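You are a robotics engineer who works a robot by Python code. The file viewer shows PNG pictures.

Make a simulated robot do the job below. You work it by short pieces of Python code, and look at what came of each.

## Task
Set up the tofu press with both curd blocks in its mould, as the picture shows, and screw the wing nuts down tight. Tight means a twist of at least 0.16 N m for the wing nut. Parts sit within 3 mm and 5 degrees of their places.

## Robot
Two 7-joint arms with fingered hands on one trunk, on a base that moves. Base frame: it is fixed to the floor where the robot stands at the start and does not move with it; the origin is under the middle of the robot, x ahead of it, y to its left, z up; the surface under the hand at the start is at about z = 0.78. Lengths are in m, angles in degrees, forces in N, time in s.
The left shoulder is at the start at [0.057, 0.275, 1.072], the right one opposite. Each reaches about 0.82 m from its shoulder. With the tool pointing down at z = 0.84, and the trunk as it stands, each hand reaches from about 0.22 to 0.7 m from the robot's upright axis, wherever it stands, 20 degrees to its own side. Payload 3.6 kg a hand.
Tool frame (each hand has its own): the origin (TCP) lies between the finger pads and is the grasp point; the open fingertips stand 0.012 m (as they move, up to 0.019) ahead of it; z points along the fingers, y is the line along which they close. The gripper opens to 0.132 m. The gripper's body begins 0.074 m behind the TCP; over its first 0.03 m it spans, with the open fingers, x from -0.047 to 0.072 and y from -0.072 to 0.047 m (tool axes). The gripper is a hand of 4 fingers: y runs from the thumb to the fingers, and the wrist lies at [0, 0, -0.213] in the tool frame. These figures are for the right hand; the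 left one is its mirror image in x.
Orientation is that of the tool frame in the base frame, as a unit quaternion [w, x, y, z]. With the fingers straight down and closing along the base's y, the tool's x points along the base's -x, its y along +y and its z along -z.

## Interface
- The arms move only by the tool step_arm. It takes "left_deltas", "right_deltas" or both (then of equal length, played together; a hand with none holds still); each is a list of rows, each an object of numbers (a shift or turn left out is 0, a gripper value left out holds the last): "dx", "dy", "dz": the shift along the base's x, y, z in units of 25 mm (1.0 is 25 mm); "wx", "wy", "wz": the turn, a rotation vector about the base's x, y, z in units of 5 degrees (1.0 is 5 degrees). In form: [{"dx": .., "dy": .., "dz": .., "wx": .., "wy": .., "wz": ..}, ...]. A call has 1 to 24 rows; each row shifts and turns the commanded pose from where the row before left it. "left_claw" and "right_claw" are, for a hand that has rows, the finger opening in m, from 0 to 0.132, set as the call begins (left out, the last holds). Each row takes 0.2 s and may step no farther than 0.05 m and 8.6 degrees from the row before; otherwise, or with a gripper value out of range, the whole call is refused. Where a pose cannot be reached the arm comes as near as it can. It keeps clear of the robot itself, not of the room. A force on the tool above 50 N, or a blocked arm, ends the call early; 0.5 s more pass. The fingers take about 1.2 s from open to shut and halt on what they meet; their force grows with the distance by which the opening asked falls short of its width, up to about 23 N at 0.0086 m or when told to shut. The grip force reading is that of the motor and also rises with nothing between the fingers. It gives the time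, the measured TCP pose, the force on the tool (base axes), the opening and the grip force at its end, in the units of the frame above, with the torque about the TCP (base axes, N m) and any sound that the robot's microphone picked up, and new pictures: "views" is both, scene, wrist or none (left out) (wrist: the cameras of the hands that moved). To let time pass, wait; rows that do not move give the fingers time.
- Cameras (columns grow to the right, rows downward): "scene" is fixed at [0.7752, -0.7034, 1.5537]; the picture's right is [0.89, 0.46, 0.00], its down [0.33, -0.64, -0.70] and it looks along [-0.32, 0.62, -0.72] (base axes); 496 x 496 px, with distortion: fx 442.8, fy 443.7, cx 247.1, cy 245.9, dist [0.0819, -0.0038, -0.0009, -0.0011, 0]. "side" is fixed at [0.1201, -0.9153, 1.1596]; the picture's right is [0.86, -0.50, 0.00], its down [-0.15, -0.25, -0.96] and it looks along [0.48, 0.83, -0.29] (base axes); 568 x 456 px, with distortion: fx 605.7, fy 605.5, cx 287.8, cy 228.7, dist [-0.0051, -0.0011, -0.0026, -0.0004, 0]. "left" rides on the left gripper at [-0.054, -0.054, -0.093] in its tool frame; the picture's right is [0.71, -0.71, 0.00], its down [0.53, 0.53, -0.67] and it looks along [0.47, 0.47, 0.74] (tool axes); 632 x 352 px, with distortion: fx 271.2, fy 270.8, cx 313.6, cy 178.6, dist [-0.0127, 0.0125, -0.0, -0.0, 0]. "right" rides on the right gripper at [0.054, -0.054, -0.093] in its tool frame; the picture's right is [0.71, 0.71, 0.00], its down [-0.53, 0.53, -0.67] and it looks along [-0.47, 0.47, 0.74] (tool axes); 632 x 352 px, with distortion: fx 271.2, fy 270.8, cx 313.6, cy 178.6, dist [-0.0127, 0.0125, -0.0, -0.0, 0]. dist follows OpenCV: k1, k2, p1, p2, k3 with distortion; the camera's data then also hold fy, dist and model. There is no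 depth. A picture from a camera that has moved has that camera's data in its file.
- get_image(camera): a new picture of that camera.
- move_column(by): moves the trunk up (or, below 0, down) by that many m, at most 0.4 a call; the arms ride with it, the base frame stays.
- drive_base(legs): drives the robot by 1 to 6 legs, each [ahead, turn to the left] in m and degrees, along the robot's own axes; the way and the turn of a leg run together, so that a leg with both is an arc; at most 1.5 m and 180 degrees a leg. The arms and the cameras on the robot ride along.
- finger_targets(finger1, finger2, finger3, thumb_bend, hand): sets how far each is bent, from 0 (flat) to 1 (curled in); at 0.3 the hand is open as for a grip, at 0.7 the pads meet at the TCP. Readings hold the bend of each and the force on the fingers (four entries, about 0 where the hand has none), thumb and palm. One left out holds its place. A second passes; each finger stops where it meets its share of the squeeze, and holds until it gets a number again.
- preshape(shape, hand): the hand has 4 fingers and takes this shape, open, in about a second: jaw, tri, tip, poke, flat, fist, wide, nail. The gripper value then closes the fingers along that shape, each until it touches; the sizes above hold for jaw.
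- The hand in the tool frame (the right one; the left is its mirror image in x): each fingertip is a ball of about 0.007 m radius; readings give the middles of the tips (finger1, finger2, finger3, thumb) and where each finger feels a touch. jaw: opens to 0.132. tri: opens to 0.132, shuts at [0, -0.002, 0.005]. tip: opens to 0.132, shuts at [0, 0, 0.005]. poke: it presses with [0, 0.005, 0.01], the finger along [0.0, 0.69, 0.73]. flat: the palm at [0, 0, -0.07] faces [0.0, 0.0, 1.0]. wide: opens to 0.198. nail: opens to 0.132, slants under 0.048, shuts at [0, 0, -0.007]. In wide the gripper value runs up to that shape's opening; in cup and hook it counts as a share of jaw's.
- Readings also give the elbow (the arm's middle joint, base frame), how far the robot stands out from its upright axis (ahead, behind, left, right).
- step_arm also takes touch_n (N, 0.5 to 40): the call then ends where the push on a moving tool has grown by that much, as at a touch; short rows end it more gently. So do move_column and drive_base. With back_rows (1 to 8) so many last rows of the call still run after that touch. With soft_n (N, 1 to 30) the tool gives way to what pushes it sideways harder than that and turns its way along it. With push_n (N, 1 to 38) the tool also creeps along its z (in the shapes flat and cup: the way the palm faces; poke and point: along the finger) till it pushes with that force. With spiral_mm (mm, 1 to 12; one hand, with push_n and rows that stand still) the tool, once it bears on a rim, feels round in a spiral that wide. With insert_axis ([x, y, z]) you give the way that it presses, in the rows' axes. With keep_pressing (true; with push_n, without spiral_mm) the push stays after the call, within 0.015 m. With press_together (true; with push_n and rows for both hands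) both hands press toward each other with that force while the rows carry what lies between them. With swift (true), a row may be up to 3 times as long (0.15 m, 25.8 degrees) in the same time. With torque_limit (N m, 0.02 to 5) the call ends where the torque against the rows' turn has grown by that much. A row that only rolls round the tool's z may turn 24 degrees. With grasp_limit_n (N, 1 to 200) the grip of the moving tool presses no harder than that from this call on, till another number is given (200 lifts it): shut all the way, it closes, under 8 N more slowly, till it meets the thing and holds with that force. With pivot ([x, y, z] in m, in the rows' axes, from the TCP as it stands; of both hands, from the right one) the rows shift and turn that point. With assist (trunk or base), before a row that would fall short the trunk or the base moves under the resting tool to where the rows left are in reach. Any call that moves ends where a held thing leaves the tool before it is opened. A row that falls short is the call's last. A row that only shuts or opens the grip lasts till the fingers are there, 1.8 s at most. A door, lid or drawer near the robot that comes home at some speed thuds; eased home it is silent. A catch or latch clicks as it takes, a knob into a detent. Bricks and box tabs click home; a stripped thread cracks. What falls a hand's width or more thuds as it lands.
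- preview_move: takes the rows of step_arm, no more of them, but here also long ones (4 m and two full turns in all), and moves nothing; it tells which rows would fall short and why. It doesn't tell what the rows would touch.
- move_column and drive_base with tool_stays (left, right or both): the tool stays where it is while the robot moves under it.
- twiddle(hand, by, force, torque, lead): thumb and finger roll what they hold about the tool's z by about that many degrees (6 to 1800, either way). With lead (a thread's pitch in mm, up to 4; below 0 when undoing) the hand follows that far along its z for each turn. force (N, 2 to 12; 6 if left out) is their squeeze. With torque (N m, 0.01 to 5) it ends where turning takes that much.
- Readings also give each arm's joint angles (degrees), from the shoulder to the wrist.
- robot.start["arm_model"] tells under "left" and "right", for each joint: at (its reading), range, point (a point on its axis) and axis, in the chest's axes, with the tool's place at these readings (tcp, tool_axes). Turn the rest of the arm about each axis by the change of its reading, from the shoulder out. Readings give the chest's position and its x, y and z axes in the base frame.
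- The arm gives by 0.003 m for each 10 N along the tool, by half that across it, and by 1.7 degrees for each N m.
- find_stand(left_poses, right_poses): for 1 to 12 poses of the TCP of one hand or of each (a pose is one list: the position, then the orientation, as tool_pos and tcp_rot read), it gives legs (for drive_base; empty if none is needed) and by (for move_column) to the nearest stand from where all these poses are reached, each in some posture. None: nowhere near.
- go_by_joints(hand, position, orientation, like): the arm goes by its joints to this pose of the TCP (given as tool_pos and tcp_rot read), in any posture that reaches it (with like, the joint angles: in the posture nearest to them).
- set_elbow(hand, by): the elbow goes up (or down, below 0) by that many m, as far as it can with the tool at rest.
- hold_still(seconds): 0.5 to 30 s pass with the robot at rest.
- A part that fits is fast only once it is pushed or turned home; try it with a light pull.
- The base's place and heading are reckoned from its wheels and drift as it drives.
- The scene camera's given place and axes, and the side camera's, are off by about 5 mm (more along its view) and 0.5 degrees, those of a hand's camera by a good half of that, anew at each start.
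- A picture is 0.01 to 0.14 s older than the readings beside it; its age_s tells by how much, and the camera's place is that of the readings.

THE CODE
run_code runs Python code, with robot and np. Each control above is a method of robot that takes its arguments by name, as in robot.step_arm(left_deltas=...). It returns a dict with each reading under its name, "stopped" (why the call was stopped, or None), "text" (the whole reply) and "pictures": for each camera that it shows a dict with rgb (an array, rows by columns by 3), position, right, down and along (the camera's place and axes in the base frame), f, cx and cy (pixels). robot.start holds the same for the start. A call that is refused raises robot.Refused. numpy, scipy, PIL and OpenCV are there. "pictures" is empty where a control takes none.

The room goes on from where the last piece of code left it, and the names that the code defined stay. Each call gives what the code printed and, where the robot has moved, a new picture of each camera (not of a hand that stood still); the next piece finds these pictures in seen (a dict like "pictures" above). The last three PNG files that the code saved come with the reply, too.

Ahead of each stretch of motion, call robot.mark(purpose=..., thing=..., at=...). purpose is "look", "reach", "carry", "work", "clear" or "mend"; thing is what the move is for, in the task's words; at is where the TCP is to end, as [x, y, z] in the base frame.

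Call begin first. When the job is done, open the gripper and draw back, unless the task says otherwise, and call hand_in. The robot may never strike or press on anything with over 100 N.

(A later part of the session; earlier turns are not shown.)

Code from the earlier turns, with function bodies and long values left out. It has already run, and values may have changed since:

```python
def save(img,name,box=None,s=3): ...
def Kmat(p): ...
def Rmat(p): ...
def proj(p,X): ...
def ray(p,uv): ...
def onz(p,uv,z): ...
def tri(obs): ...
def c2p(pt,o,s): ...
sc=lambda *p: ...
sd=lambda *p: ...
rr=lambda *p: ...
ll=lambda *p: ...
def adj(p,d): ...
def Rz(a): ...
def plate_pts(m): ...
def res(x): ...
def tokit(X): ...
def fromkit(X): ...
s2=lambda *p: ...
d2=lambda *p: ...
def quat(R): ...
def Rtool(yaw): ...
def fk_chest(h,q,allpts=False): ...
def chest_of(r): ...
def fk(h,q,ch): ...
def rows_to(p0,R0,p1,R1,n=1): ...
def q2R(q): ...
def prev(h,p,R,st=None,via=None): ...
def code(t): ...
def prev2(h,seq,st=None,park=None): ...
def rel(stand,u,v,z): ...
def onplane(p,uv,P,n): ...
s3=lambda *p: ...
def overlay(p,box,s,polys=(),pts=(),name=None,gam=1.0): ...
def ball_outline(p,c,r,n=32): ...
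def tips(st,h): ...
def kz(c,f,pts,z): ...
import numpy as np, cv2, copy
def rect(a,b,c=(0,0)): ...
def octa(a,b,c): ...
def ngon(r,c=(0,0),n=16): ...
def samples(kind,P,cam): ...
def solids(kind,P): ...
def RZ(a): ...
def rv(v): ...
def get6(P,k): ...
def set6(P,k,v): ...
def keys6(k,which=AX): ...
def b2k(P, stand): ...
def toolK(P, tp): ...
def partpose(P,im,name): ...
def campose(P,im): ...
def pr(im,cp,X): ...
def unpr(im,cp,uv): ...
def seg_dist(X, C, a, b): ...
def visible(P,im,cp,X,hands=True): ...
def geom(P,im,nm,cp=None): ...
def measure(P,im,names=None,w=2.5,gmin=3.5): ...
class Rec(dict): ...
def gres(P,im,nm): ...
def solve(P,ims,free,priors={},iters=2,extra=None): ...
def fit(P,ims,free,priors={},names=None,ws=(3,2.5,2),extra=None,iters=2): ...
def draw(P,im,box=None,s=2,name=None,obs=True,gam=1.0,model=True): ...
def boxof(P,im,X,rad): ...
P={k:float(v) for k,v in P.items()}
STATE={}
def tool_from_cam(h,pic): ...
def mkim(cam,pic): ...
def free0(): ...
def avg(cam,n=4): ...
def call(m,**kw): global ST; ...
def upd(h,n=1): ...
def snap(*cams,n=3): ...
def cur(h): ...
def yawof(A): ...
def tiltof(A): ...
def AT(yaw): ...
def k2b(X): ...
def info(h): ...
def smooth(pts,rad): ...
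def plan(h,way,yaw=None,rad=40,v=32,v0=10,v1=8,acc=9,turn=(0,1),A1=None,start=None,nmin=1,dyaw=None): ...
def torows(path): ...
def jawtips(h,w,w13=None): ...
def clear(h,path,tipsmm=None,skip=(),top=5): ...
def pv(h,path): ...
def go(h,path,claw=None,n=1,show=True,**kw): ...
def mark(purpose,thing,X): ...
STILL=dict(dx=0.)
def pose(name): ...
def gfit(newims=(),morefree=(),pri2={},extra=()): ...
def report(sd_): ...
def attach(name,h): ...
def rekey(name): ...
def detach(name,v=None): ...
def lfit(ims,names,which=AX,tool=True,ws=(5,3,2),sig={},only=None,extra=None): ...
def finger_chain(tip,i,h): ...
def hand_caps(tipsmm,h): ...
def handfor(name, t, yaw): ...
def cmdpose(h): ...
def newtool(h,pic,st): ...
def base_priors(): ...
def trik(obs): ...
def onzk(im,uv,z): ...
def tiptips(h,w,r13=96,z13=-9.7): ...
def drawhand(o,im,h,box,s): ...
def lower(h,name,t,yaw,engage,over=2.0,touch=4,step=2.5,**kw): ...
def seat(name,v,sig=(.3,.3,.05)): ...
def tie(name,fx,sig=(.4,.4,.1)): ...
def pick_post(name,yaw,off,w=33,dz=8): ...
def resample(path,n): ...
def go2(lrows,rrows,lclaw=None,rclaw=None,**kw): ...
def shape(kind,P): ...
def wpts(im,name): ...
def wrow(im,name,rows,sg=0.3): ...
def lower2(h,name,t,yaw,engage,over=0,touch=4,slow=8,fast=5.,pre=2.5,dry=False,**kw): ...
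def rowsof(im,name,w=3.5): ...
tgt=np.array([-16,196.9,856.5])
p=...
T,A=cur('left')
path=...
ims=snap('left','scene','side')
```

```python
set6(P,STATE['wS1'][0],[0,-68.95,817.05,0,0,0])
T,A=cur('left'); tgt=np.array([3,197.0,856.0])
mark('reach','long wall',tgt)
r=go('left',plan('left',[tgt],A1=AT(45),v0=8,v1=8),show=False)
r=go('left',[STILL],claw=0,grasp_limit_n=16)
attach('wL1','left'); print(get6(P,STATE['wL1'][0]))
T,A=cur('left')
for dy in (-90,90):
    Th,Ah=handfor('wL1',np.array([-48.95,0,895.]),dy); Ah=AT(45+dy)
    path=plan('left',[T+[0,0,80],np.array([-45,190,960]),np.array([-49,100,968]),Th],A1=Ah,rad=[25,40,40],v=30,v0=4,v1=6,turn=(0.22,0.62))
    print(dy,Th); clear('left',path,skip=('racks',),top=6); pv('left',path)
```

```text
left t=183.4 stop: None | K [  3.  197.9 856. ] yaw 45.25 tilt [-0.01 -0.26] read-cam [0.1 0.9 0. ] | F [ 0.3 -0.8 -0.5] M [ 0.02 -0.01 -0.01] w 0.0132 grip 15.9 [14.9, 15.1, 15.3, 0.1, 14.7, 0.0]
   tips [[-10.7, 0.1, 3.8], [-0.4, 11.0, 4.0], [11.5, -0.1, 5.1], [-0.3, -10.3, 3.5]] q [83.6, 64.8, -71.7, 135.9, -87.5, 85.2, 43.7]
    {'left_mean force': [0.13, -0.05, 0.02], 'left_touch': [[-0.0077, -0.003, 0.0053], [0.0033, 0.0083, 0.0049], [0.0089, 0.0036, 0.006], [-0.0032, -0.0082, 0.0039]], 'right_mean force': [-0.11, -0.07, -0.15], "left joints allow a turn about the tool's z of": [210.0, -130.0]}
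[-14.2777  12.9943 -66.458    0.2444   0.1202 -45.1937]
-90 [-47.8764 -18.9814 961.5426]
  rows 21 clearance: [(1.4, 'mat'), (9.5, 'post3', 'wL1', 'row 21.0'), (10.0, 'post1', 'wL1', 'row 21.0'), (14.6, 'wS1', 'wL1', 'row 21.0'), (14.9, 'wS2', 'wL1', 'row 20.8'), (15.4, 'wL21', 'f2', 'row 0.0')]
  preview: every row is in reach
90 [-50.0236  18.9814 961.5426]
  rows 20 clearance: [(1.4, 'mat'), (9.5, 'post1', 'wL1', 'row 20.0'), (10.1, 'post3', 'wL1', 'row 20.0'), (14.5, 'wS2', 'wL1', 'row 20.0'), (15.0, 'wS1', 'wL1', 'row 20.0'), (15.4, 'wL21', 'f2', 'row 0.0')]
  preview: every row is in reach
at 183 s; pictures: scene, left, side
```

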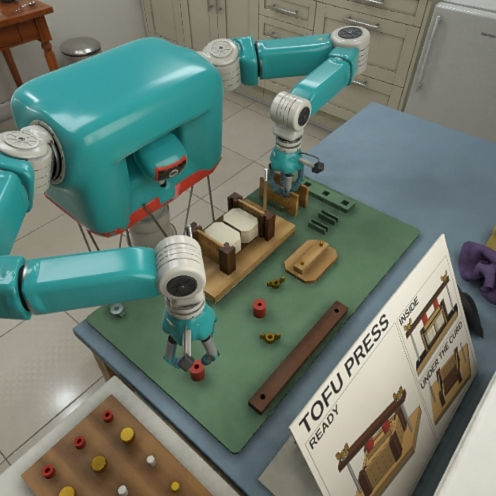

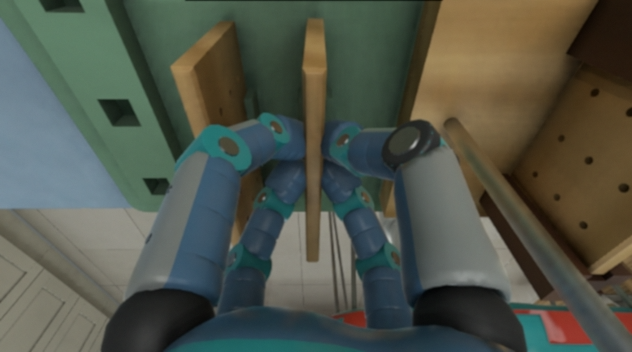

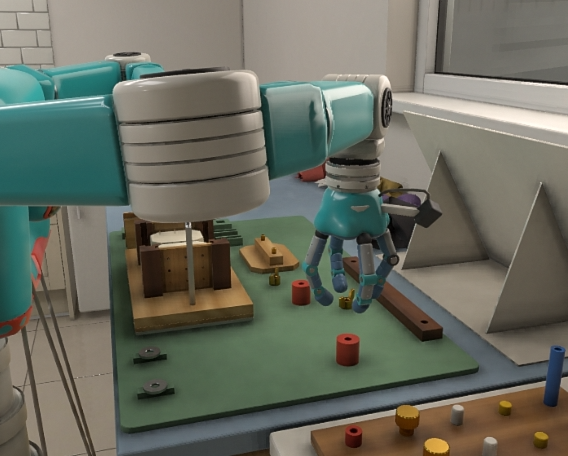

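```python
Th,Ah=handfor('wL1',np.array([-48.95,0,895.]),-90); Th[0]=-48.95; Ah=AT(-45)
path=plan('left',[T+[0,0,85],np.array([-42,180,962]),np.array([-49,80,967]),Th],A1=Ah,rad=[25,40,40],v=30,v0=4,v1=6,turn=(0.2,0.75))
clear('left',path,skip=('racks',),top=9)
mark('carry','long wall',np.array([-49,-19,883]))
r=go('left',path)
k=rekey('wL1'); v=get6(P,k); v[0]=-13.5; v[1]=13.5; v[2]+=1.5; v[3:5]=0; v[5]=-45; set6(P,k,v)
ims=snap('left','scene','side')
lfit(ims,['wL1'],ws=(4,3,2,1.5)); rowsof(ims[0],'wL1')
draw(P,ims[0],(275,0,355,280),4,'a.png');draw(P,ims[1],boxof(P,ims[1],np.array([-49,0,910.]),90),8,'b.png',gam=.7);draw(P,ims[2],boxof(P,ims[2],np.array([-49,0,900.]),70),8,'c.png',gam=.7)
```

```text
rows 19 clearance: [(1.4, 'mat'), (7.8, 'plate8', 'wL1', 'row 9.2'), (9.5, 'post3', 'wL1', 'row 19.0'), (10.0, 'post1', 'wL1', 'row 19.0'), (14.7, 'wS1', 'wL1', 'row 19.0'), (15.2, 'wS2', 'wL1', 'row 18.8'), (15.4, 'wL21', 'f2', 'row 0.0'), (28.7, 'curdA', 'wL1', 'row 19.0'), (28.8, 'curdB', 'wL1', 'row 19.0')]
left t=187.7 stop: None | K [-48.9 -19.3 959.9] yaw -44.97 tilt [ 0.18 -0.05] read-cam [-0.1  0.4 -0.1] | F [0.4 0.3 0.4] M [-0.    0.02  0.02] w 0.013 grip 16.1 [15.8, 16.5, 16.6, 0.0, 15.5, 0.1]
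   tips [[-10.7, 0.1, 3.8], [-0.4, 11.0, 4.0], [11.5, -0.1, 5.1], [-0.3, -10.3, 3.5]] q [105.6, 23.5, -62.7, 112.9, -74.4, 95.3, -21.9]
    {'left_touch': [[-0.0082, -0.0038, 0.0055], [0.0031, 0.0089, 0.0058], [0.0093, 0.0029, 0.0069], [-0.0033, -0.0081, 0.0038]], "left joints allow a turn about the tool's z of": [150.0, -250.0]}
wL1 par [-12.92  11.91 -65.03  -1.37  -0.06 -46.  ] sd [0.4  0.37 0.37 0.27 0.26 0.14] | K [-49.09  -1.67 895.66] tilt [-0.78  0.84] yaw -90.95 nobs [70, 39, 6]
 tool corr [array([ 0.42, -0.16,  0.72,  0.05, -0.04,  0.01])] med 0.26 910
0 18.05 [(12, 1.9), (13, 3.5), (14, 8.3), (15, 10.7), (16, 4.3), (17, 21.3), (18, 22.7), (19, 9.5), (20, 1.2), (21, 1.5), (22, 1.0), (23, 2.1)]
1 67.13 [(61, 0.3), (62, 0.6), (63, 1.1), (64, 1.2), (65, 1.9), (66, 13.1), (67, 33.5), (68, 31.6), (69, 10.9), (70, 1.2), (71, 4.5), (72, 19.5)]
2 73.35 [(67, 33.5), (68, 31.6), (69, 10.9), (70, 1.2), (71, 4.5), (72, 19.5), (73, 21.3), (74, 8.0), (75, 1.1), (76, 5.2), (77, 5.3), (78, 1.9)]
3 260.45 [(254, 1.7), (255, 1.3), (256, 0.9), (257, 0.5), (258, 1.2), (259, 2.4), (260, 10.2), (261, 10.8), (262, 26.9), (263, 37.3), (264, 36.0), (265, 30.2)]
at 188 s; pictures: scene, left, side, a.png, b.png, c.png
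```

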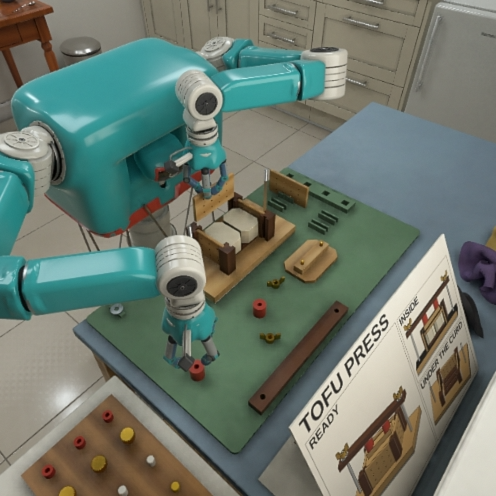

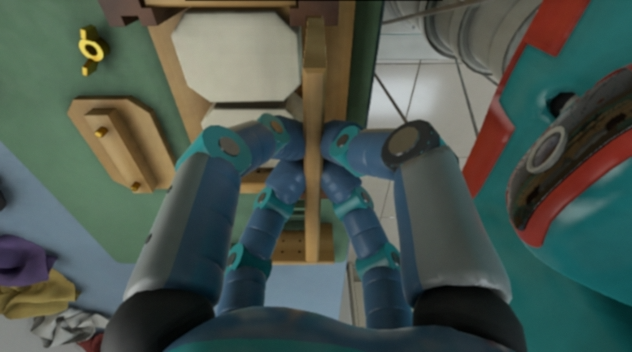

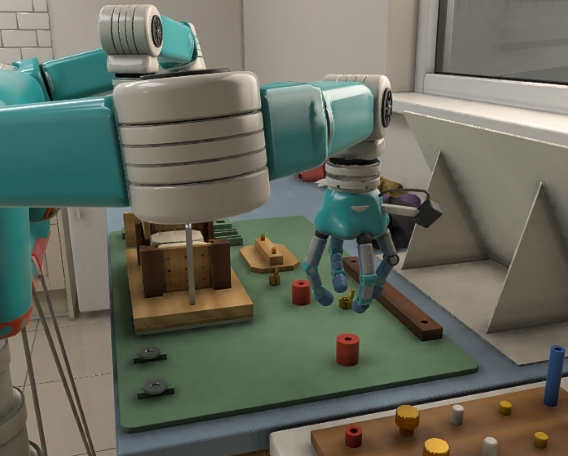

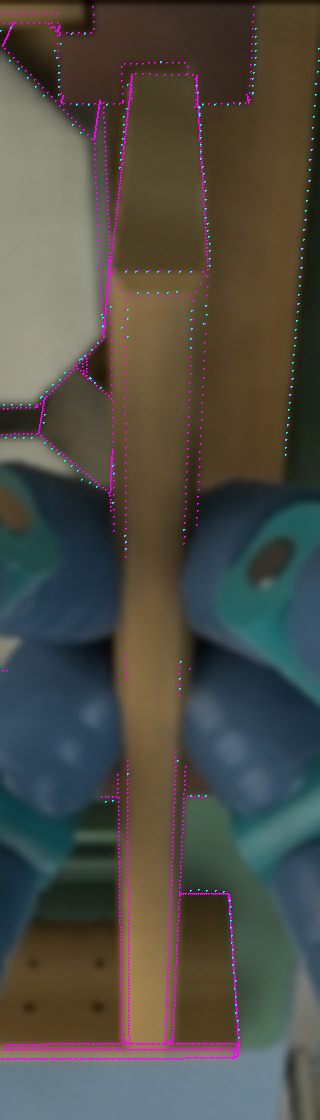

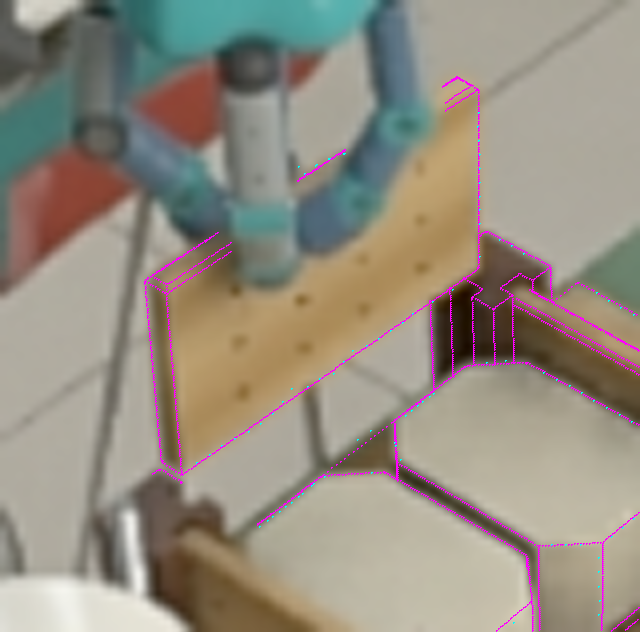

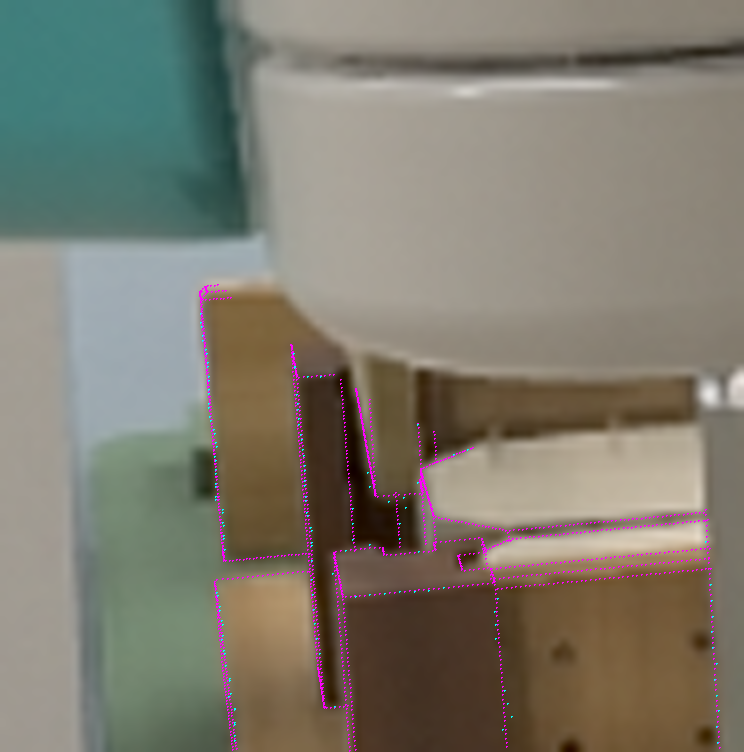

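```python
lfit(ims,['wL1'],ws=(2,1.5),extra=[wrow(ims[0],'wL1',[17.55,67.45,72.7,260.8],0.4)]); print(wpts(ims[0],'wL1').round(2))
im=ims[0]
for y in (30,45,60,90,110,200,212,235,250):
    g=im['f32'][y-2:y+3].mean(0); d=np.r_[0,np.linalg.norm(g[2:]-g[:-2],axis=1),0]
    pk=[(round(i+.5*(d[i-1]-d[i+1])/(d[i-1]-2*d[i]+d[i+1]),2),round(float(d[i]))) for i in range(298,332) if d[i]>d[i-1] and d[i]>=d[i+1] and d[i]>5]
    print(y,pk)
draw(P,ims[0],(290,185,340,275),12,'a.png',gam=.7);draw(P,ims[0],(285,0,345,100),10,'b.png',gam=.6)
```

```text
wL1 par [-12.62  11.83 -64.69  -1.35  -0.18 -46.07] sd [0.22 0.17 0.25 0.12 0.12 0.15] | K [-48.91  -1.92 895.97] tilt [-0.85  0.74] yaw -91.02 nobs [72, 39, 5]
 tool corr [array([ 0.44, -0.16,  0.68,  0.05, -0.04,  0.01])] med 0.25 912
[[315.34  17.66]
 [314.35  67.02]
 [314.24  73.27]
 [311.06 260.68]]
30 [(np.float32(298.37), 26), (np.float32(301.14), 30), (np.float32(305.19), 36), (np.float32(307.94), 9), (np.float32(324.4), 13)]
45 [(np.float32(301.61), 44), (np.float32(304.15), 42), (np.float32(306.79), 7), (np.float32(325.88), 27)]
60 [(np.float32(300.93), 28), (np.float32(303.88), 40), (np.float32(325.12), 9), (np.float32(326.94), 18), (np.float32(329.51), 5)]
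90 [(np.float32(301.92), 89), (np.float32(314.36), 9), (np.float32(315.51), 8), (np.float32(322.13), 26), (np.float32(329.97), 5)]
110 [(np.float32(302.52), 12), (np.float32(305.65), 7), (np.float32(321.27), 26), (np.float32(324.86), 14)]
200 [(np.float32(306.2), 32), (np.float32(318.02), 41), (np.float32(320.78), 35), (np.float32(329.22), 13)]
212 [(np.float32(304.21), 60), (np.float32(317.69), 37), (np.float32(320.04), 24)]
235 [(np.float32(304.75), 88), (np.float32(309.2), 9), (np.float32(313.13), 6), (np.float32(318.82), 55)]
250 [(np.float32(297.67), 17), (np.float32(300.3), 17), (np.float32(305.04), 86), (np.float32(309.79), 6), (np.float32(317.79), 52)]
at 188 s; pictures: a.png, b.png
```

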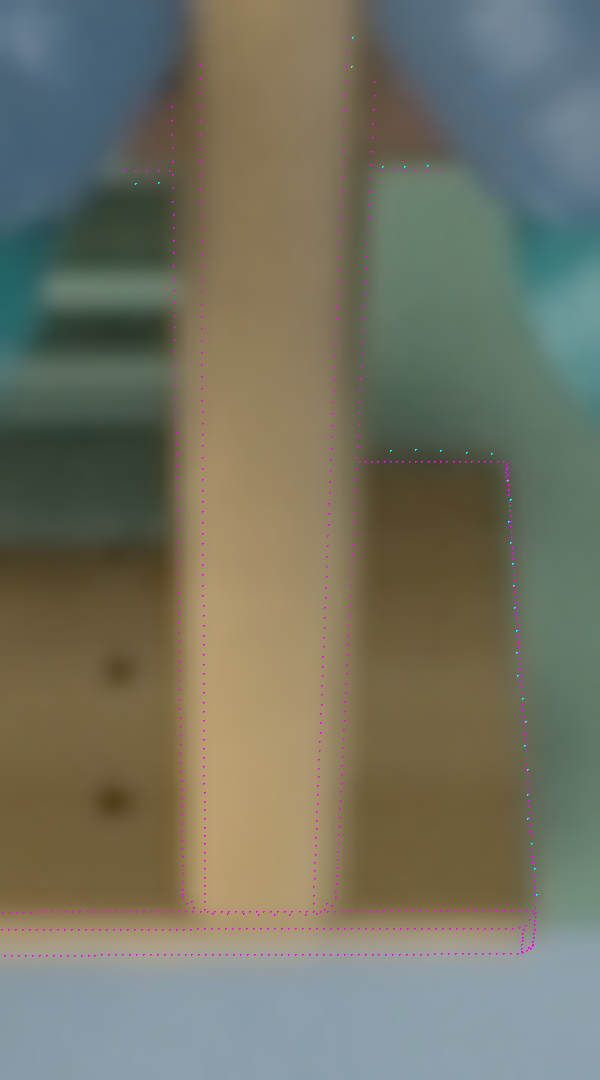

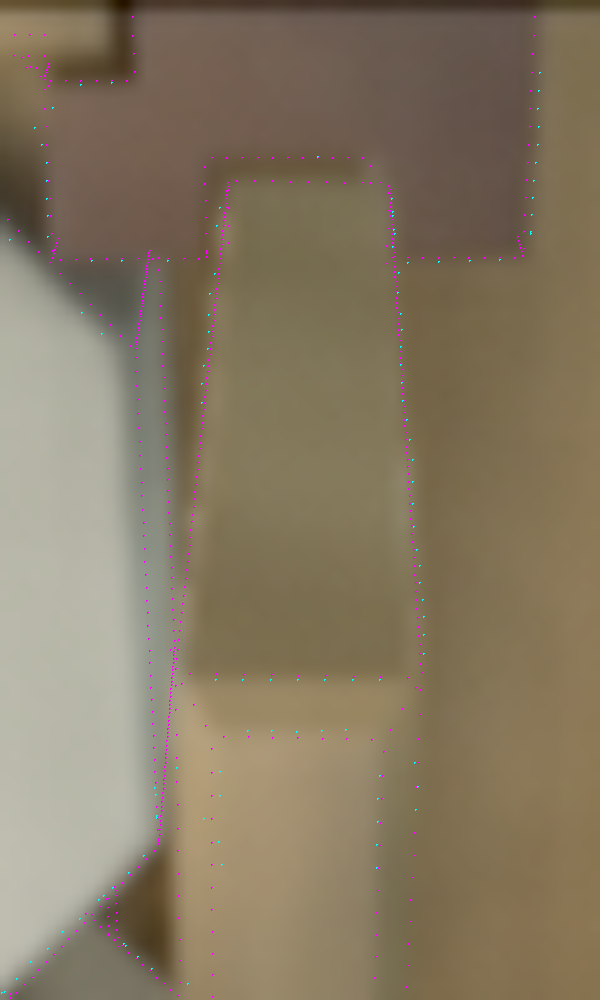

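```python
print(cmdpose('left')-cur('left')[0])
p=lower2('left','wL1',[-49.0,0.0,817.05],-89.95,69.66,over=-0.8,dry=True); clear('left',p,skip=('post3','post1'),top=6); print(p[-1][0],tiltof(p[-1][1]),yawof(p[-1][1])); pv('left',p)
r=lower2('left','wL1',[-49.0,0.0,817.05],-89.95,69.66,over=-0.8,touch=4)
print(pose('wL1')[0])
```

```text
[-0.6119  0.1004  0.264 ]
  rows 20 clearance: [(2.2, 'plate', 'wL1', 'row 20.0'), (2.6, 'wS11', 'wL1', 'row 14.5'), (2.6, 'wS21', 'wL1', 'row 14.5'), (4.8, 'curdA', 'f1', 'row 20.0'), (4.9, 'curdB', 'wL1', 'row 9.2'), (11.6, 'slA', 'wL1', 'row 18.2')]
[-49.0166 -18.5139 882.2016] [ 1.0973 -0.8077] -43.877422588893936
  preview: every row is in reach
left t=192.2 stop: None | K [-48.9 -18.1 882.7] yaw -43.91 tilt [ 0.98 -0.96] read-cam [0.5 0.3 1. ] | F [ 0.4 -0.9 -0.9] M [-0.02 -0.01  0.02] w 0.0129 grip 16.2 [16.2, 17.4, 17.7, 0.0, 16.2, 0.1]
   tips [[-10.7, 0.1, 3.8], [-0.4, 11.0, 4.0], [11.5, -0.1, 5.1], [-0.3, -10.3, 3.5]] q [99.4, 21.0, -71.5, 116.4, -84.7, 90.3, -18.6]
    {'left_touch': [[-0.0084, -0.0033, 0.0046], [0.0035, 0.0096, 0.0055], [0.0095, 0.0031, 0.0073], [-0.003, -0.0083, 0.0044]], "left joints allow a turn about the tool's z of": [150.0, -190.0]}
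[-48.6683   0.2672 818.3443]
at 192 s; pictures: scene, left, side
```

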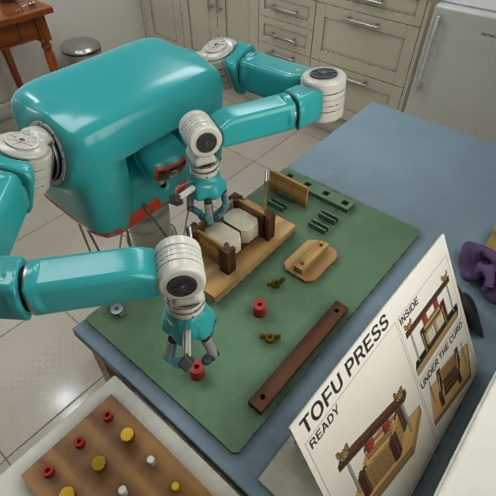

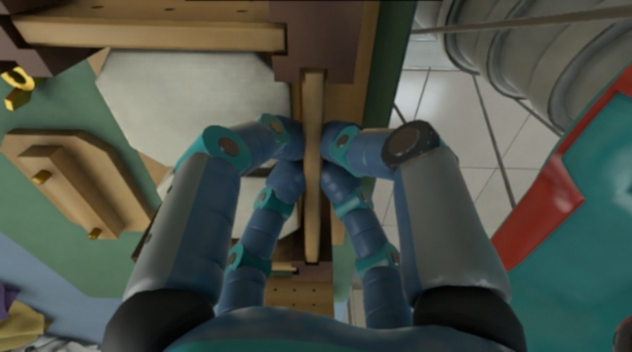

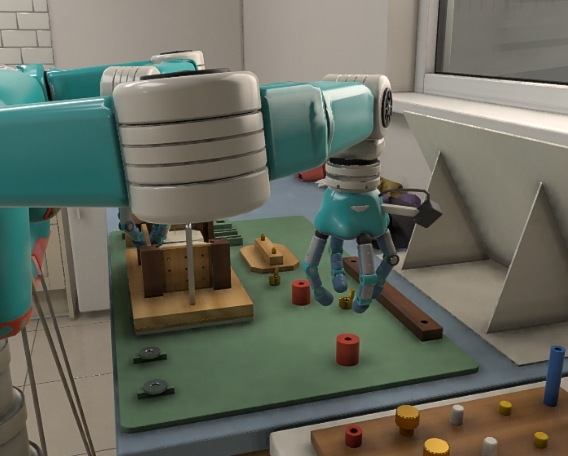

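```python
T,A=cur('left'); print(cmdpose('left')-T)
seat('wL1',[-49.0,0,817.05,0,0,-90])
tgt=np.array([3,241.8,856.0])
p1=plan('left',[T+[0,0,26]],A1=A,v0=4,v1=14)
mark('clear','long wall',p1[-1][0])
r=go('left',[STILL,STILL]+torows(p1),claw=30,show=False)
path=plan('left',[np.array([-49,-17,935]),np.array([-25,115,993]),np.array([3,241.8,975]),tgt+[0,0,0.5]],A1=AT(45),rad=[18,50,55],v=34,v0=14,v1=4,turn=(0.04,0.75))
c=clear('left',path,jawtips('left',30),top=5); pv('left',path)
if c>0:
    mark('reach','long wall',tgt)
    r=go('left',path)
    ims=snap('left','scene','side'); lfit(ims,['wL1'],which=('x','z'),ws=(2.5,2)); print(cur('left')[0]-tgt); set6(P,STATE['wL1'][0],[-49.0,0,817.05,0,0,-90])
    draw(P,ims[1],boxof(P,ims[1],np.array([0,0,860.]),110),8,'c.png',gam=.7)
```

```text
[-0.7241 -0.3987  0.1122]
  rows 17 clearance: [(0.6, 'wL21', 'f2', 'row 17.0'), (18.4, 'plate8', 'f1', 'row 7.0'), (18.4, 'wL1', 'f4', 'row 0.0'), (22.0, 'post3', 'f4', 'row 0.0'), (30.6, 'curdA', 'f1', 'row 0.0')]
  preview: every row is in reach
left t=198.3 stop: None | K [  2.8 241.2 856.2] yaw 44.66 tilt [-0.2   0.13] read-cam [-0.2 -0.3 -0.2] | F [ 0.2 -0.6 -0.6] M [-0.01 -0.    0.04] w 0.0304 grip 0.0 [0.1, 0.0, 0.1, 0.1, 0.1, 0.1]
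   tips [[-22.2, -0.3, 5.4], [0.4, 22.0, 6.1], [21.6, -0.3, 4.8], [1.2, -21.1, 5.3]] q [80.4, 74.3, -70.7, 137.3, -86.4, 83.6, 34.8]
    {"left joints allow a turn about the tool's z of": [200.0, -130.0]}
wL1 par [-49.     0.   817.05   0.     0.   -90.  ] sd [4. 0. 4. 0. 0. 0.] | K [-49.     0.   817.05] tilt [-0.  0.] yaw -90.00 nobs [0, 0, 0]
 tool corr [array([ 0.36,  0.29, -0.57,  0.01,  0.04,  0.04])] med 0.21 479
[ 0.1228 -0.276  -0.3466]
at 198 s; pictures: scene, left, side, c.png
```

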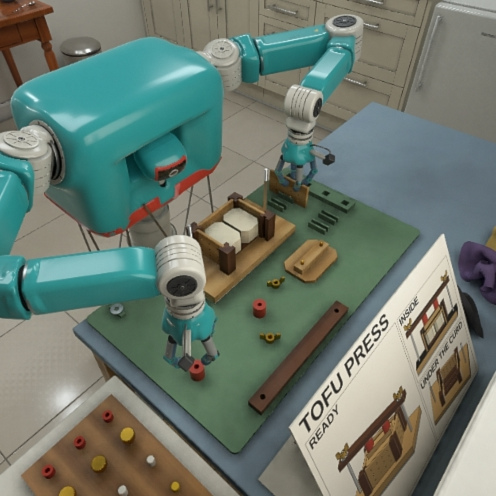

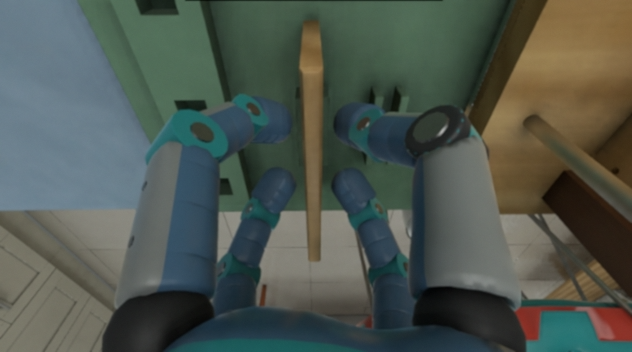

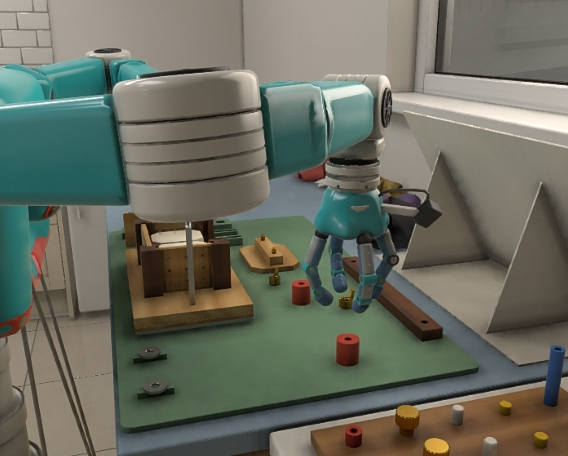

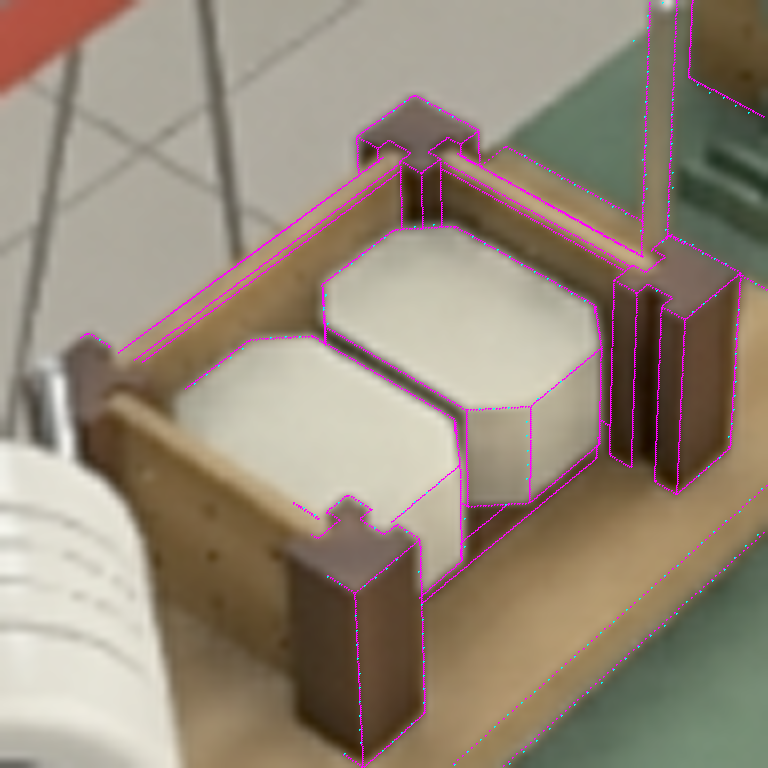

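```python
r=go('left',[STILL],claw=0,grasp_limit_n=16)
attach('wL2','left'); print(get6(P,STATE['wL2'][0])); g0=snap('left')[0]
T,A=cur('left')
Th=np.array([49.1,-19,961.5]); Ah=AT(-45)
path=plan('left',[T+[0,0,55],np.array([50,200,955]),np.array([54,90,967]),Th],A1=Ah,rad=[25,40,40],v=30,v0=4,v1=6,turn=(0.12,0.7))
c=clear('left',path,skip=('racks','wL2'),top=7); pv('left',path)
```

```text
left t=199.7 stop: None | K [  2.7 241.4 856.3] yaw 44.67 tilt [-0.19  0.12] read-cam [-0.2 -0.2 -0.2] | F [-0.4 -0.8  0. ] M [ 0.03 -0.02  0.01] w 0.0102 grip 16.4 [16.1, 15.8, 14.4, 0.0, 17.2, 0.0]
   tips [[-10.4, -0.3, 5.1], [-0.2, 10.6, 4.9], [11.7, 0.3, 5.5], [-0.2, -10.9, 5.2]] q [80.4, 74.3, -70.7, 137.3, -86.4, 83.6, 34.8]
    {'left_mean force': [0.17, 0.02, 0.14], 'left_touch': [[-0.0081, -0.0025, 0.0056], [0.0023, 0.0075, 0.0057], [0.0091, 0.0027, 0.0061], [-0.0026, -0.0084, 0.0048]], 'right_mean force': [0.05, -0.02, -0.21], "left joints allow a turn about the tool's z of": [200.0, -130.0]}
[-12.9424  13.6406 -66.9545  -0.0804  -0.0842 -44.8099]
  rows 19 clearance: [(1.4, 'mat'), (9.1, 'post2', 'wL2', 'row 19.0'), (9.3, 'post4', 'wL2', 'row 19.0'), (14.2, 'wS2', 'wL2', 'row 19.0'), (14.7, 'wS1', 'wL2', 'row 19.0'), (22.8, 'plate8', 'f3', 'row 12.2'), (28.2, 'curdB', 'wL2', 'row 19.0')]
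  preview: every row is in reach
at 200 s; pictures: scene, left, side
```

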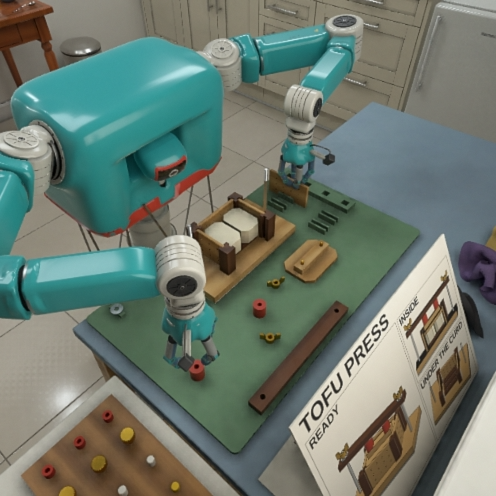

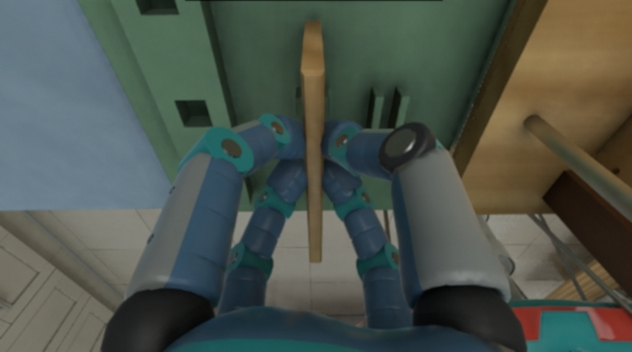

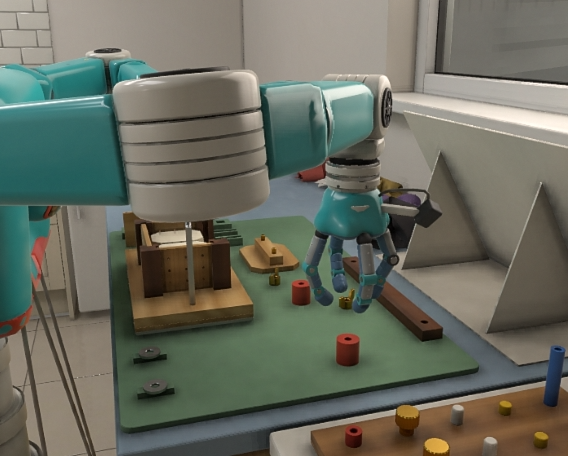

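```python
k=STATE['wL2'][0]; v=get6(P,k); v[2]+=1.8; set6(P,k,v)
lfit([g0],['wL2'],ws=(3,2,1.5)); rowsof(g0,'wL2')
Th,Ah=handfor('wL2',np.array([49.15,0.1,895.]),-90); print(Th,tiltof(Ah),yawof(Ah))
path=plan('left',[T+[0,0,60],np.array([50,200,957]),np.array([54,90,967]),Th],A1=AT(yawof(Ah)),rad=[25,40,40],v=30,v0=4,v1=6,turn=(0.14,0.7))
c=clear('left',path,skip=('wL2',),top=7)
mark('carry','long wall',np.array([49,-19,883]))
r=go('left',path)
k=rekey('wL2'); ims=snap('left','scene','side')
lfit(ims,['wL2'],ws=(3,2,1.5)); rowsof(ims[0],'wL2')
draw(P,ims[0],(275,0,355,280),4,'a.png',gam=.7);draw(P,ims[1],boxof(P,ims[1],np.array([49,0,910.]),90),8,'b.png',gam=.7)
```

```text
wL2 par [-13.73  12.56 -64.39  -0.69  -0.29 -44.48] sd [0.2  0.2  0.28 0.11 0.11 0.16] | K [-15.47 240.99 791.64] tilt [-0.43 -0.54] yaw 0.21 nobs [110]
 tool corr [array([ 0.54,  0.5 , -0.33,  0.05,  0.03,  0.02])] med 0.18 529
0 20.48 [(14, 7.3), (15, 5.0), (16, 3.8), (17, 3.2), (18, 5.5), (19, 12.4), (20, 19.0), (21, 18.7), (22, 12.6), (23, 7.0), (24, 6.0), (25, 7.7)]
1 69.45 [(63, 4.3), (64, 4.6), (65, 3.6), (66, 3.1), (67, 2.8), (68, 8.1), (69, 17.3), (70, 14.5), (71, 3.2), (72, 1.7), (73, 3.2), (74, 3.2)]
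2 75.64 [(70, 14.5), (71, 3.2), (72, 1.7), (73, 3.2), (74, 3.2), (75, 12.8), (76, 17.5), (77, 10.0), (78, 6.6), (79, 6.4), (80, 3.4), (81, 1.2)]
3 262.43 [(256, 0.9), (257, 0.4), (258, 0.9), (259, 2.2), (260, 5.2), (261, 24.4), (262, 51.9), (263, 47.9), (264, 20.0), (265, 3.6), (266, 0.6), (267, 0.5)]
[ 49.4833 -19.2589 959.1649] [ 0.6838 -0.289 ] -45.514516100791546
  rows 19 clearance: [(-6.0, 'racks2', 'wL2', 'row 0.2'), (3.0, 'mat'), (8.7, 'post2', 'wL2', 'row 19.0'), (10.1, 'post4', 'wL2', 'row 19.0'), (13.8, 'wS2', 'wL2', 'row 18.8'), (15.1, 'wS1', 'wL2', 'row 19.0'), (23.1, 'plate8', 'f3', 'row 12.2')]
left t=203.9 stop: None | K [ 47.7 -20.3 959.4] yaw -44.97 tilt [-0.13  0.3 ] read-cam [ 0.1 -0.7  0.2] | F [ 0.2  0.8 -0.7] M [-0.    0.01 -0.02] w 0.0103 grip 15.7 [17.2, 17.0, 15.9, 0.0, 18.1, 0.0]
   tips [[-10.4, -0.3, 5.1], [0.5, 9.9, 4.6], [12.0, 0.7, 4.6], [-0.2, -10.9, 5.2]] q [103.6, 25.2, -65.3, 96.3, -78.0, 97.1, -41.1]
    {'left_touch': [[-0.0079, -0.0028, 0.0066], [0.0033, 0.0078, 0.0061], [0.0089, 0.0029, 0.0063], [-0.0012, -0.0076, 0.005]], "left joints allow a turn about the tool's z of": [130.0, -280.0]}
wL2 par [-14.39  12.58 -64.95  -0.95   0.33 -44.74] sd [0.5  0.37 0.42 0.23 0.24 0.17] | K [ 47.22  -1.54 895.05] tilt [-0.54  1.14] yaw -89.68 nobs [65, 20, 0]
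 tool corr [array([ 1.06, -0.19,  0.66,  0.02, -0.06,  0.02])] med 0.35 882
0 21.14 [(15, 3.1), (16, 4.0), (17, 16.5), (18, 16.9), (19, 15.7), (20, 39.1), (21, 22.8), (22, 1.4), (23, 5.2), (24, 4.3), (25, 3.9), (26, 4.2)]
1 69.12 [(63, 2.3), (64, 1.6), (65, 1.2), (66, 1.4), (67, 4.2), (68, 23.1), (69, 48.7), (70, 39.1), (71, 10.9), (72, 1.7), (73, 4.7), (74, 19.3)]
2 75.25 [(69, 48.7), (70, 39.1), (71, 10.9), (72, 1.7), (73, 4.7), (74, 19.3), (75, 25.4), (76, 9.9), (77, 4.9), (78, 7.2), (79, 6.8), (80, 5.3)]
3 262.16 [(256, 0.7), (257, 0.5), (258, 1.0), (259, 4.5), (260, 14.3), (261, 39.7), (262, 62.7), (263, 46.3), (264, 31.3), (265, 29.7), (266, 11.9), (267, 3.2)]
at 204 s; pictures: scene, left, side, a.png, b.png
```

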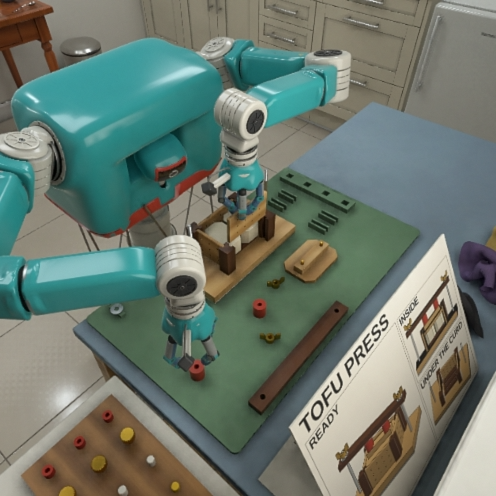

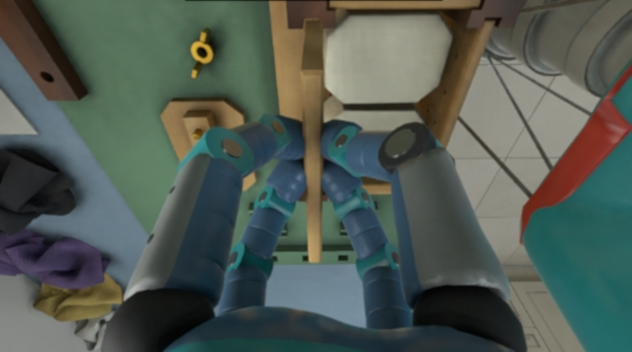

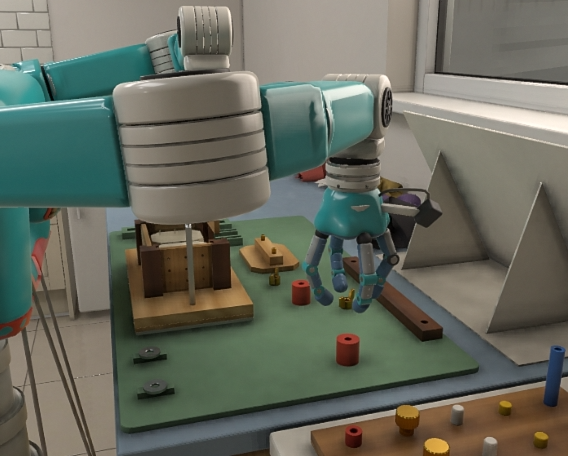

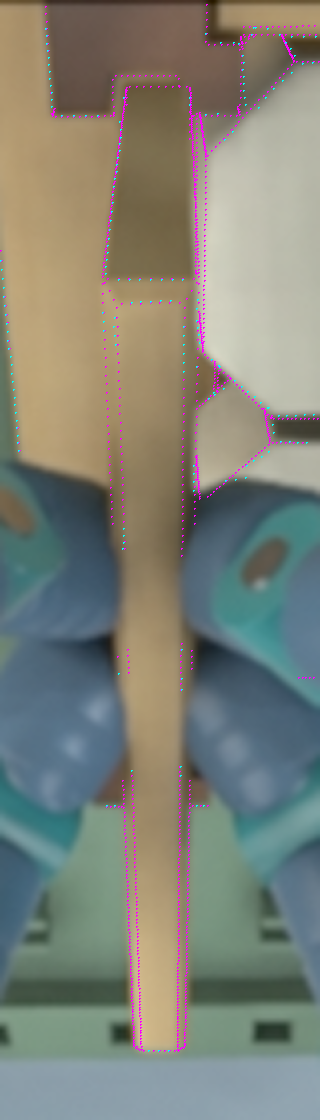

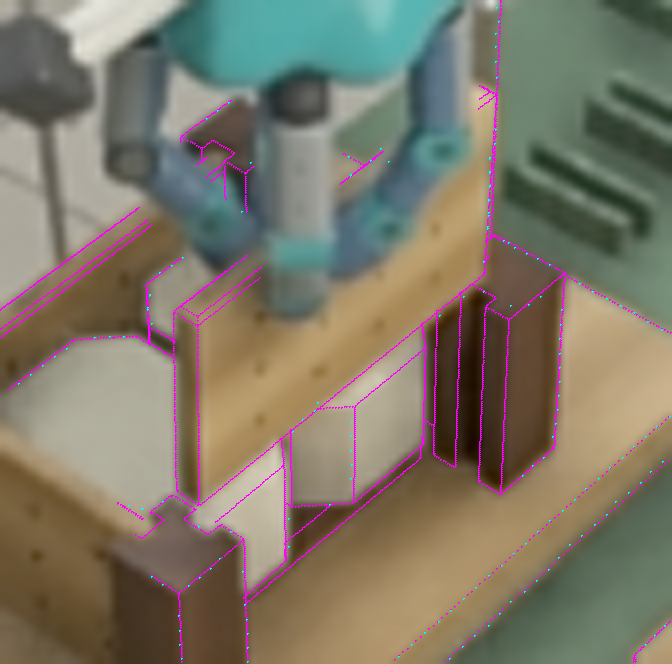

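```python
lfit(ims,['wL2'],ws=(2,1.5),extra=[wrow(ims[0],'wL2',[20.15,69.25,74.9,262.1],0.3)]); print(wpts(ims[0],'wL2').round(2))
print(cmdpose('left')-cur('left')[0])
p=lower2('left','wL2',[49.25,0.2,817.05],-90,69.66,over=-0.8,dry=True); clear('left',p,skip=('post2','post4'),top=6); print(p[-1][0],tiltof(p[-1][1]),yawof(p[-1][1]))
r=lower2('left','wL2',[49.25,0.2,817.05],-90,69.66,over=-0.8,touch=4)
print(pose('wL2')[0])
```

```text
wL2 par [-13.93  12.28 -64.59  -1.1    0.13 -44.86] sd [0.21 0.18 0.2  0.14 0.14 0.12] | K [ 47.33  -2.06 895.39] tilt [-0.79  1.11] yaw -89.80 nobs [65, 20, 0]
 tool corr [array([ 1.05, -0.18,  0.65,  0.02, -0.07,  0.02])] med 0.36 886
[[314.02  20.26]
 [312.19  69.04]
 [312.17  75.22]
 [313.96 262.1 ]]
[ 0.3451 -0.1046 -1.1411]
  rows 20 clearance: [(2.2, 'plate', 'wL2', 'row 20.0'), (2.4, 'wS21', 'wL2', 'row 15.0'), (2.7, 'wS11', 'wL2', 'row 9.2'), (3.4, 'curdA', 'f4', 'row 20.0'), (5.9, 'curdB', 'wL2', 'row 9.2'), (10.8, 'slC', 'wL2', 'row 17.8')]
[ 49.3867 -19.1063 882.2294] [ 0.6804 -0.8745] -45.139760415662096
left t=208.9 stop: stopped in row 20 (left hand): the force on the tool changed by as much as was asked; the commanded pose now lies on the row's line, as far along as the tool got | K [ 50.2 -18.5 881.8] yaw -45.47 tilt [ 0.68 -1.09] read-cam [-0.4  0.2  0.2] | F [-0.2 -2.9  3.9] M [0.03 0.06 0.09] w 0.0097 grip 15.6 [18.8, 17.7, 19.0, 0.1, 18.3, 0.1]
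   tips [[-10.4, -0.3, 5.1], [0.5, 9.9, 4.6], [12.0, 0.7, 4.6], [-0.2, -10.9, 5.2]] q [97.3, 23.6, -71.8, 100.0, -86.6, 91.4, -39.7]
    {'left_touch': [[-0.0081, -0.003, 0.0059], [0.0028, 0.0085, 0.0065], [0.0098, 0.0038, 0.0065], [-0.0022, -0.0079, 0.005]], "left joints allow a turn about the tool's z of": [130.0, -210.0], 'stopped in row 20 (left hand)': "the force on the tool changed by as much as was asked; the commanded pose now lies on the row's line, as far along as the tool got"}
[ 50.363    0.8121 817.408 ]
at 209 s; pictures: scene, left, side
```

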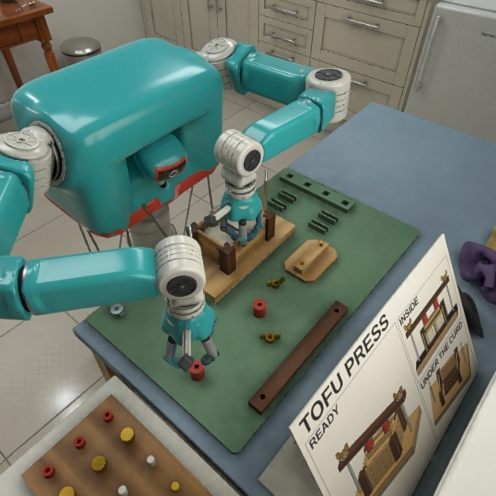

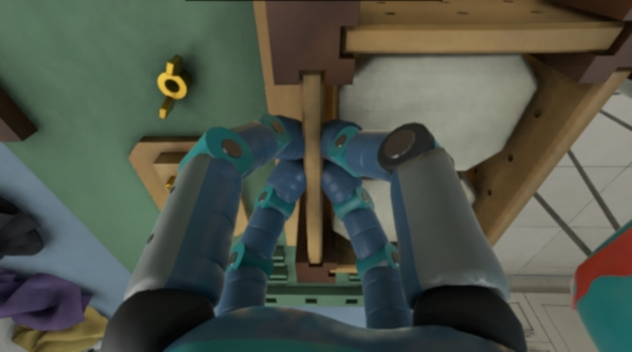

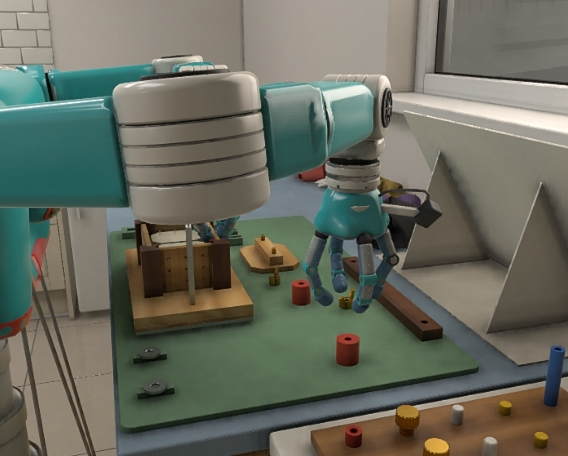

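```python
seat('wL2',[49.1,0,817.05,0,0,-90])
imr=snap('right'); info('right'); lfit(imr,['red2'],which=('x','y'),ws=(3,2))
T,A=cur('left'); print(cmdpose('left')-T, cmdpose('right')-cur('right')[0])
tf=pose('foll')[0]; tgt=np.array([tf[0],tf[1],812.6])
pl=plan('left',[T+[0,0,40],np.array([tf[0],tf[1],900]),tgt+[0,0,22]],A1=AT(-45),rad=[18,50],v=32,v0=3,v1=6)
clear('left',pl,jawtips('left',54),top=6); pv('left',pl)
tr=pose('red2')[0]; tg2=np.array([tr[0],tr[1],813.5])
prr=plan('right',[tg2],A1=AT(90),v=12,v0=5,v1=3); clear('right',prr,jawtips('right',42)); print(len(prr))
draw(P,imr[0],None,2,'a.png')
```

```text
right t=208.9 stop: stopped in row 20 (left hand): the force on the tool changed by as much as was asked; the commanded pose now lies on the row's line, as far along as the tool got | K [ 163.8 -282.8  879.6] yaw 90.08 tilt [-0.06 -0.28] read-cam [ 0.5  0.2 -0.2] | F [-0.3 -0.5  0.7] M [ 0.   -0.02  0.02] w 0.0411 grip 0.1 [0.0, 0.0, 0.1, 0.1, 0.0, 0.0]
   tips [[27.0, -0.6, 5.3], [-0.3, 26.7, 4.6], [-26.3, -0.6, 4.6], [0.0, -28.3, 4.8]] q [83.8, 66.6, -70.4, 100.3, -84.2, 88.9, 51.9]
    {'left_touch': [[-0.0081, -0.003, 0.0059], [0.0028, 0.0085, 0.0065], [0.0098, 0.0038, 0.0065], [-0.0022, -0.0079, 0.005]], "left joints allow a turn about the tool's z of": [130.0, -210.0], 'stopped in row 20 (left hand)': "the force on the tool changed by as much as was asked; the commanded pose now lies on the row's line, as far along as the tool got"}
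red2 par [ 164.51 -282.02  789.37    0.      0.      0.  ] sd [0.18 0.23 0.   0.   0.   0.  ] | K [ 164.51 -282.02  789.37] tilt [-0.  0.] yaw 0.00 nobs [96]
 tool corr [array([ 0.32, -0.23,  0.44,  0.03, -0.03, -0.01])] med 0.16 476
[-0.4481 -0.7091 -0.1552] [0.0573 0.4383 0.7997]
  rows 11 clearance: [(2.3, 'curdA', 'f4', 'row 0.0'), (2.8, 'curdB', 'f3', 'row 0.0'), (5.0, 'wL21', 'f3', 'row 0.0'), (5.1, 'post4', 'f4', 'row 0.5'), (7.3, 'wS1', 'f4', 'row 0.0'), (13.2, 'foll1', 'f1', 'row 11.0')]
  preview: every row is in reach
  rows 7 clearance: [(6.3, 'red2', 'f3', 'row 5.8'), (13.7, 'mat'), (62.6, 'bar', 'f4', 'row 7.0'), (80.3, 'nut22', 'f3', 'row 7.0'), (83.6, 'plate', 'f3', 'row 7.0')]
8
at 209 s; pictures: scene, side, a.png
```

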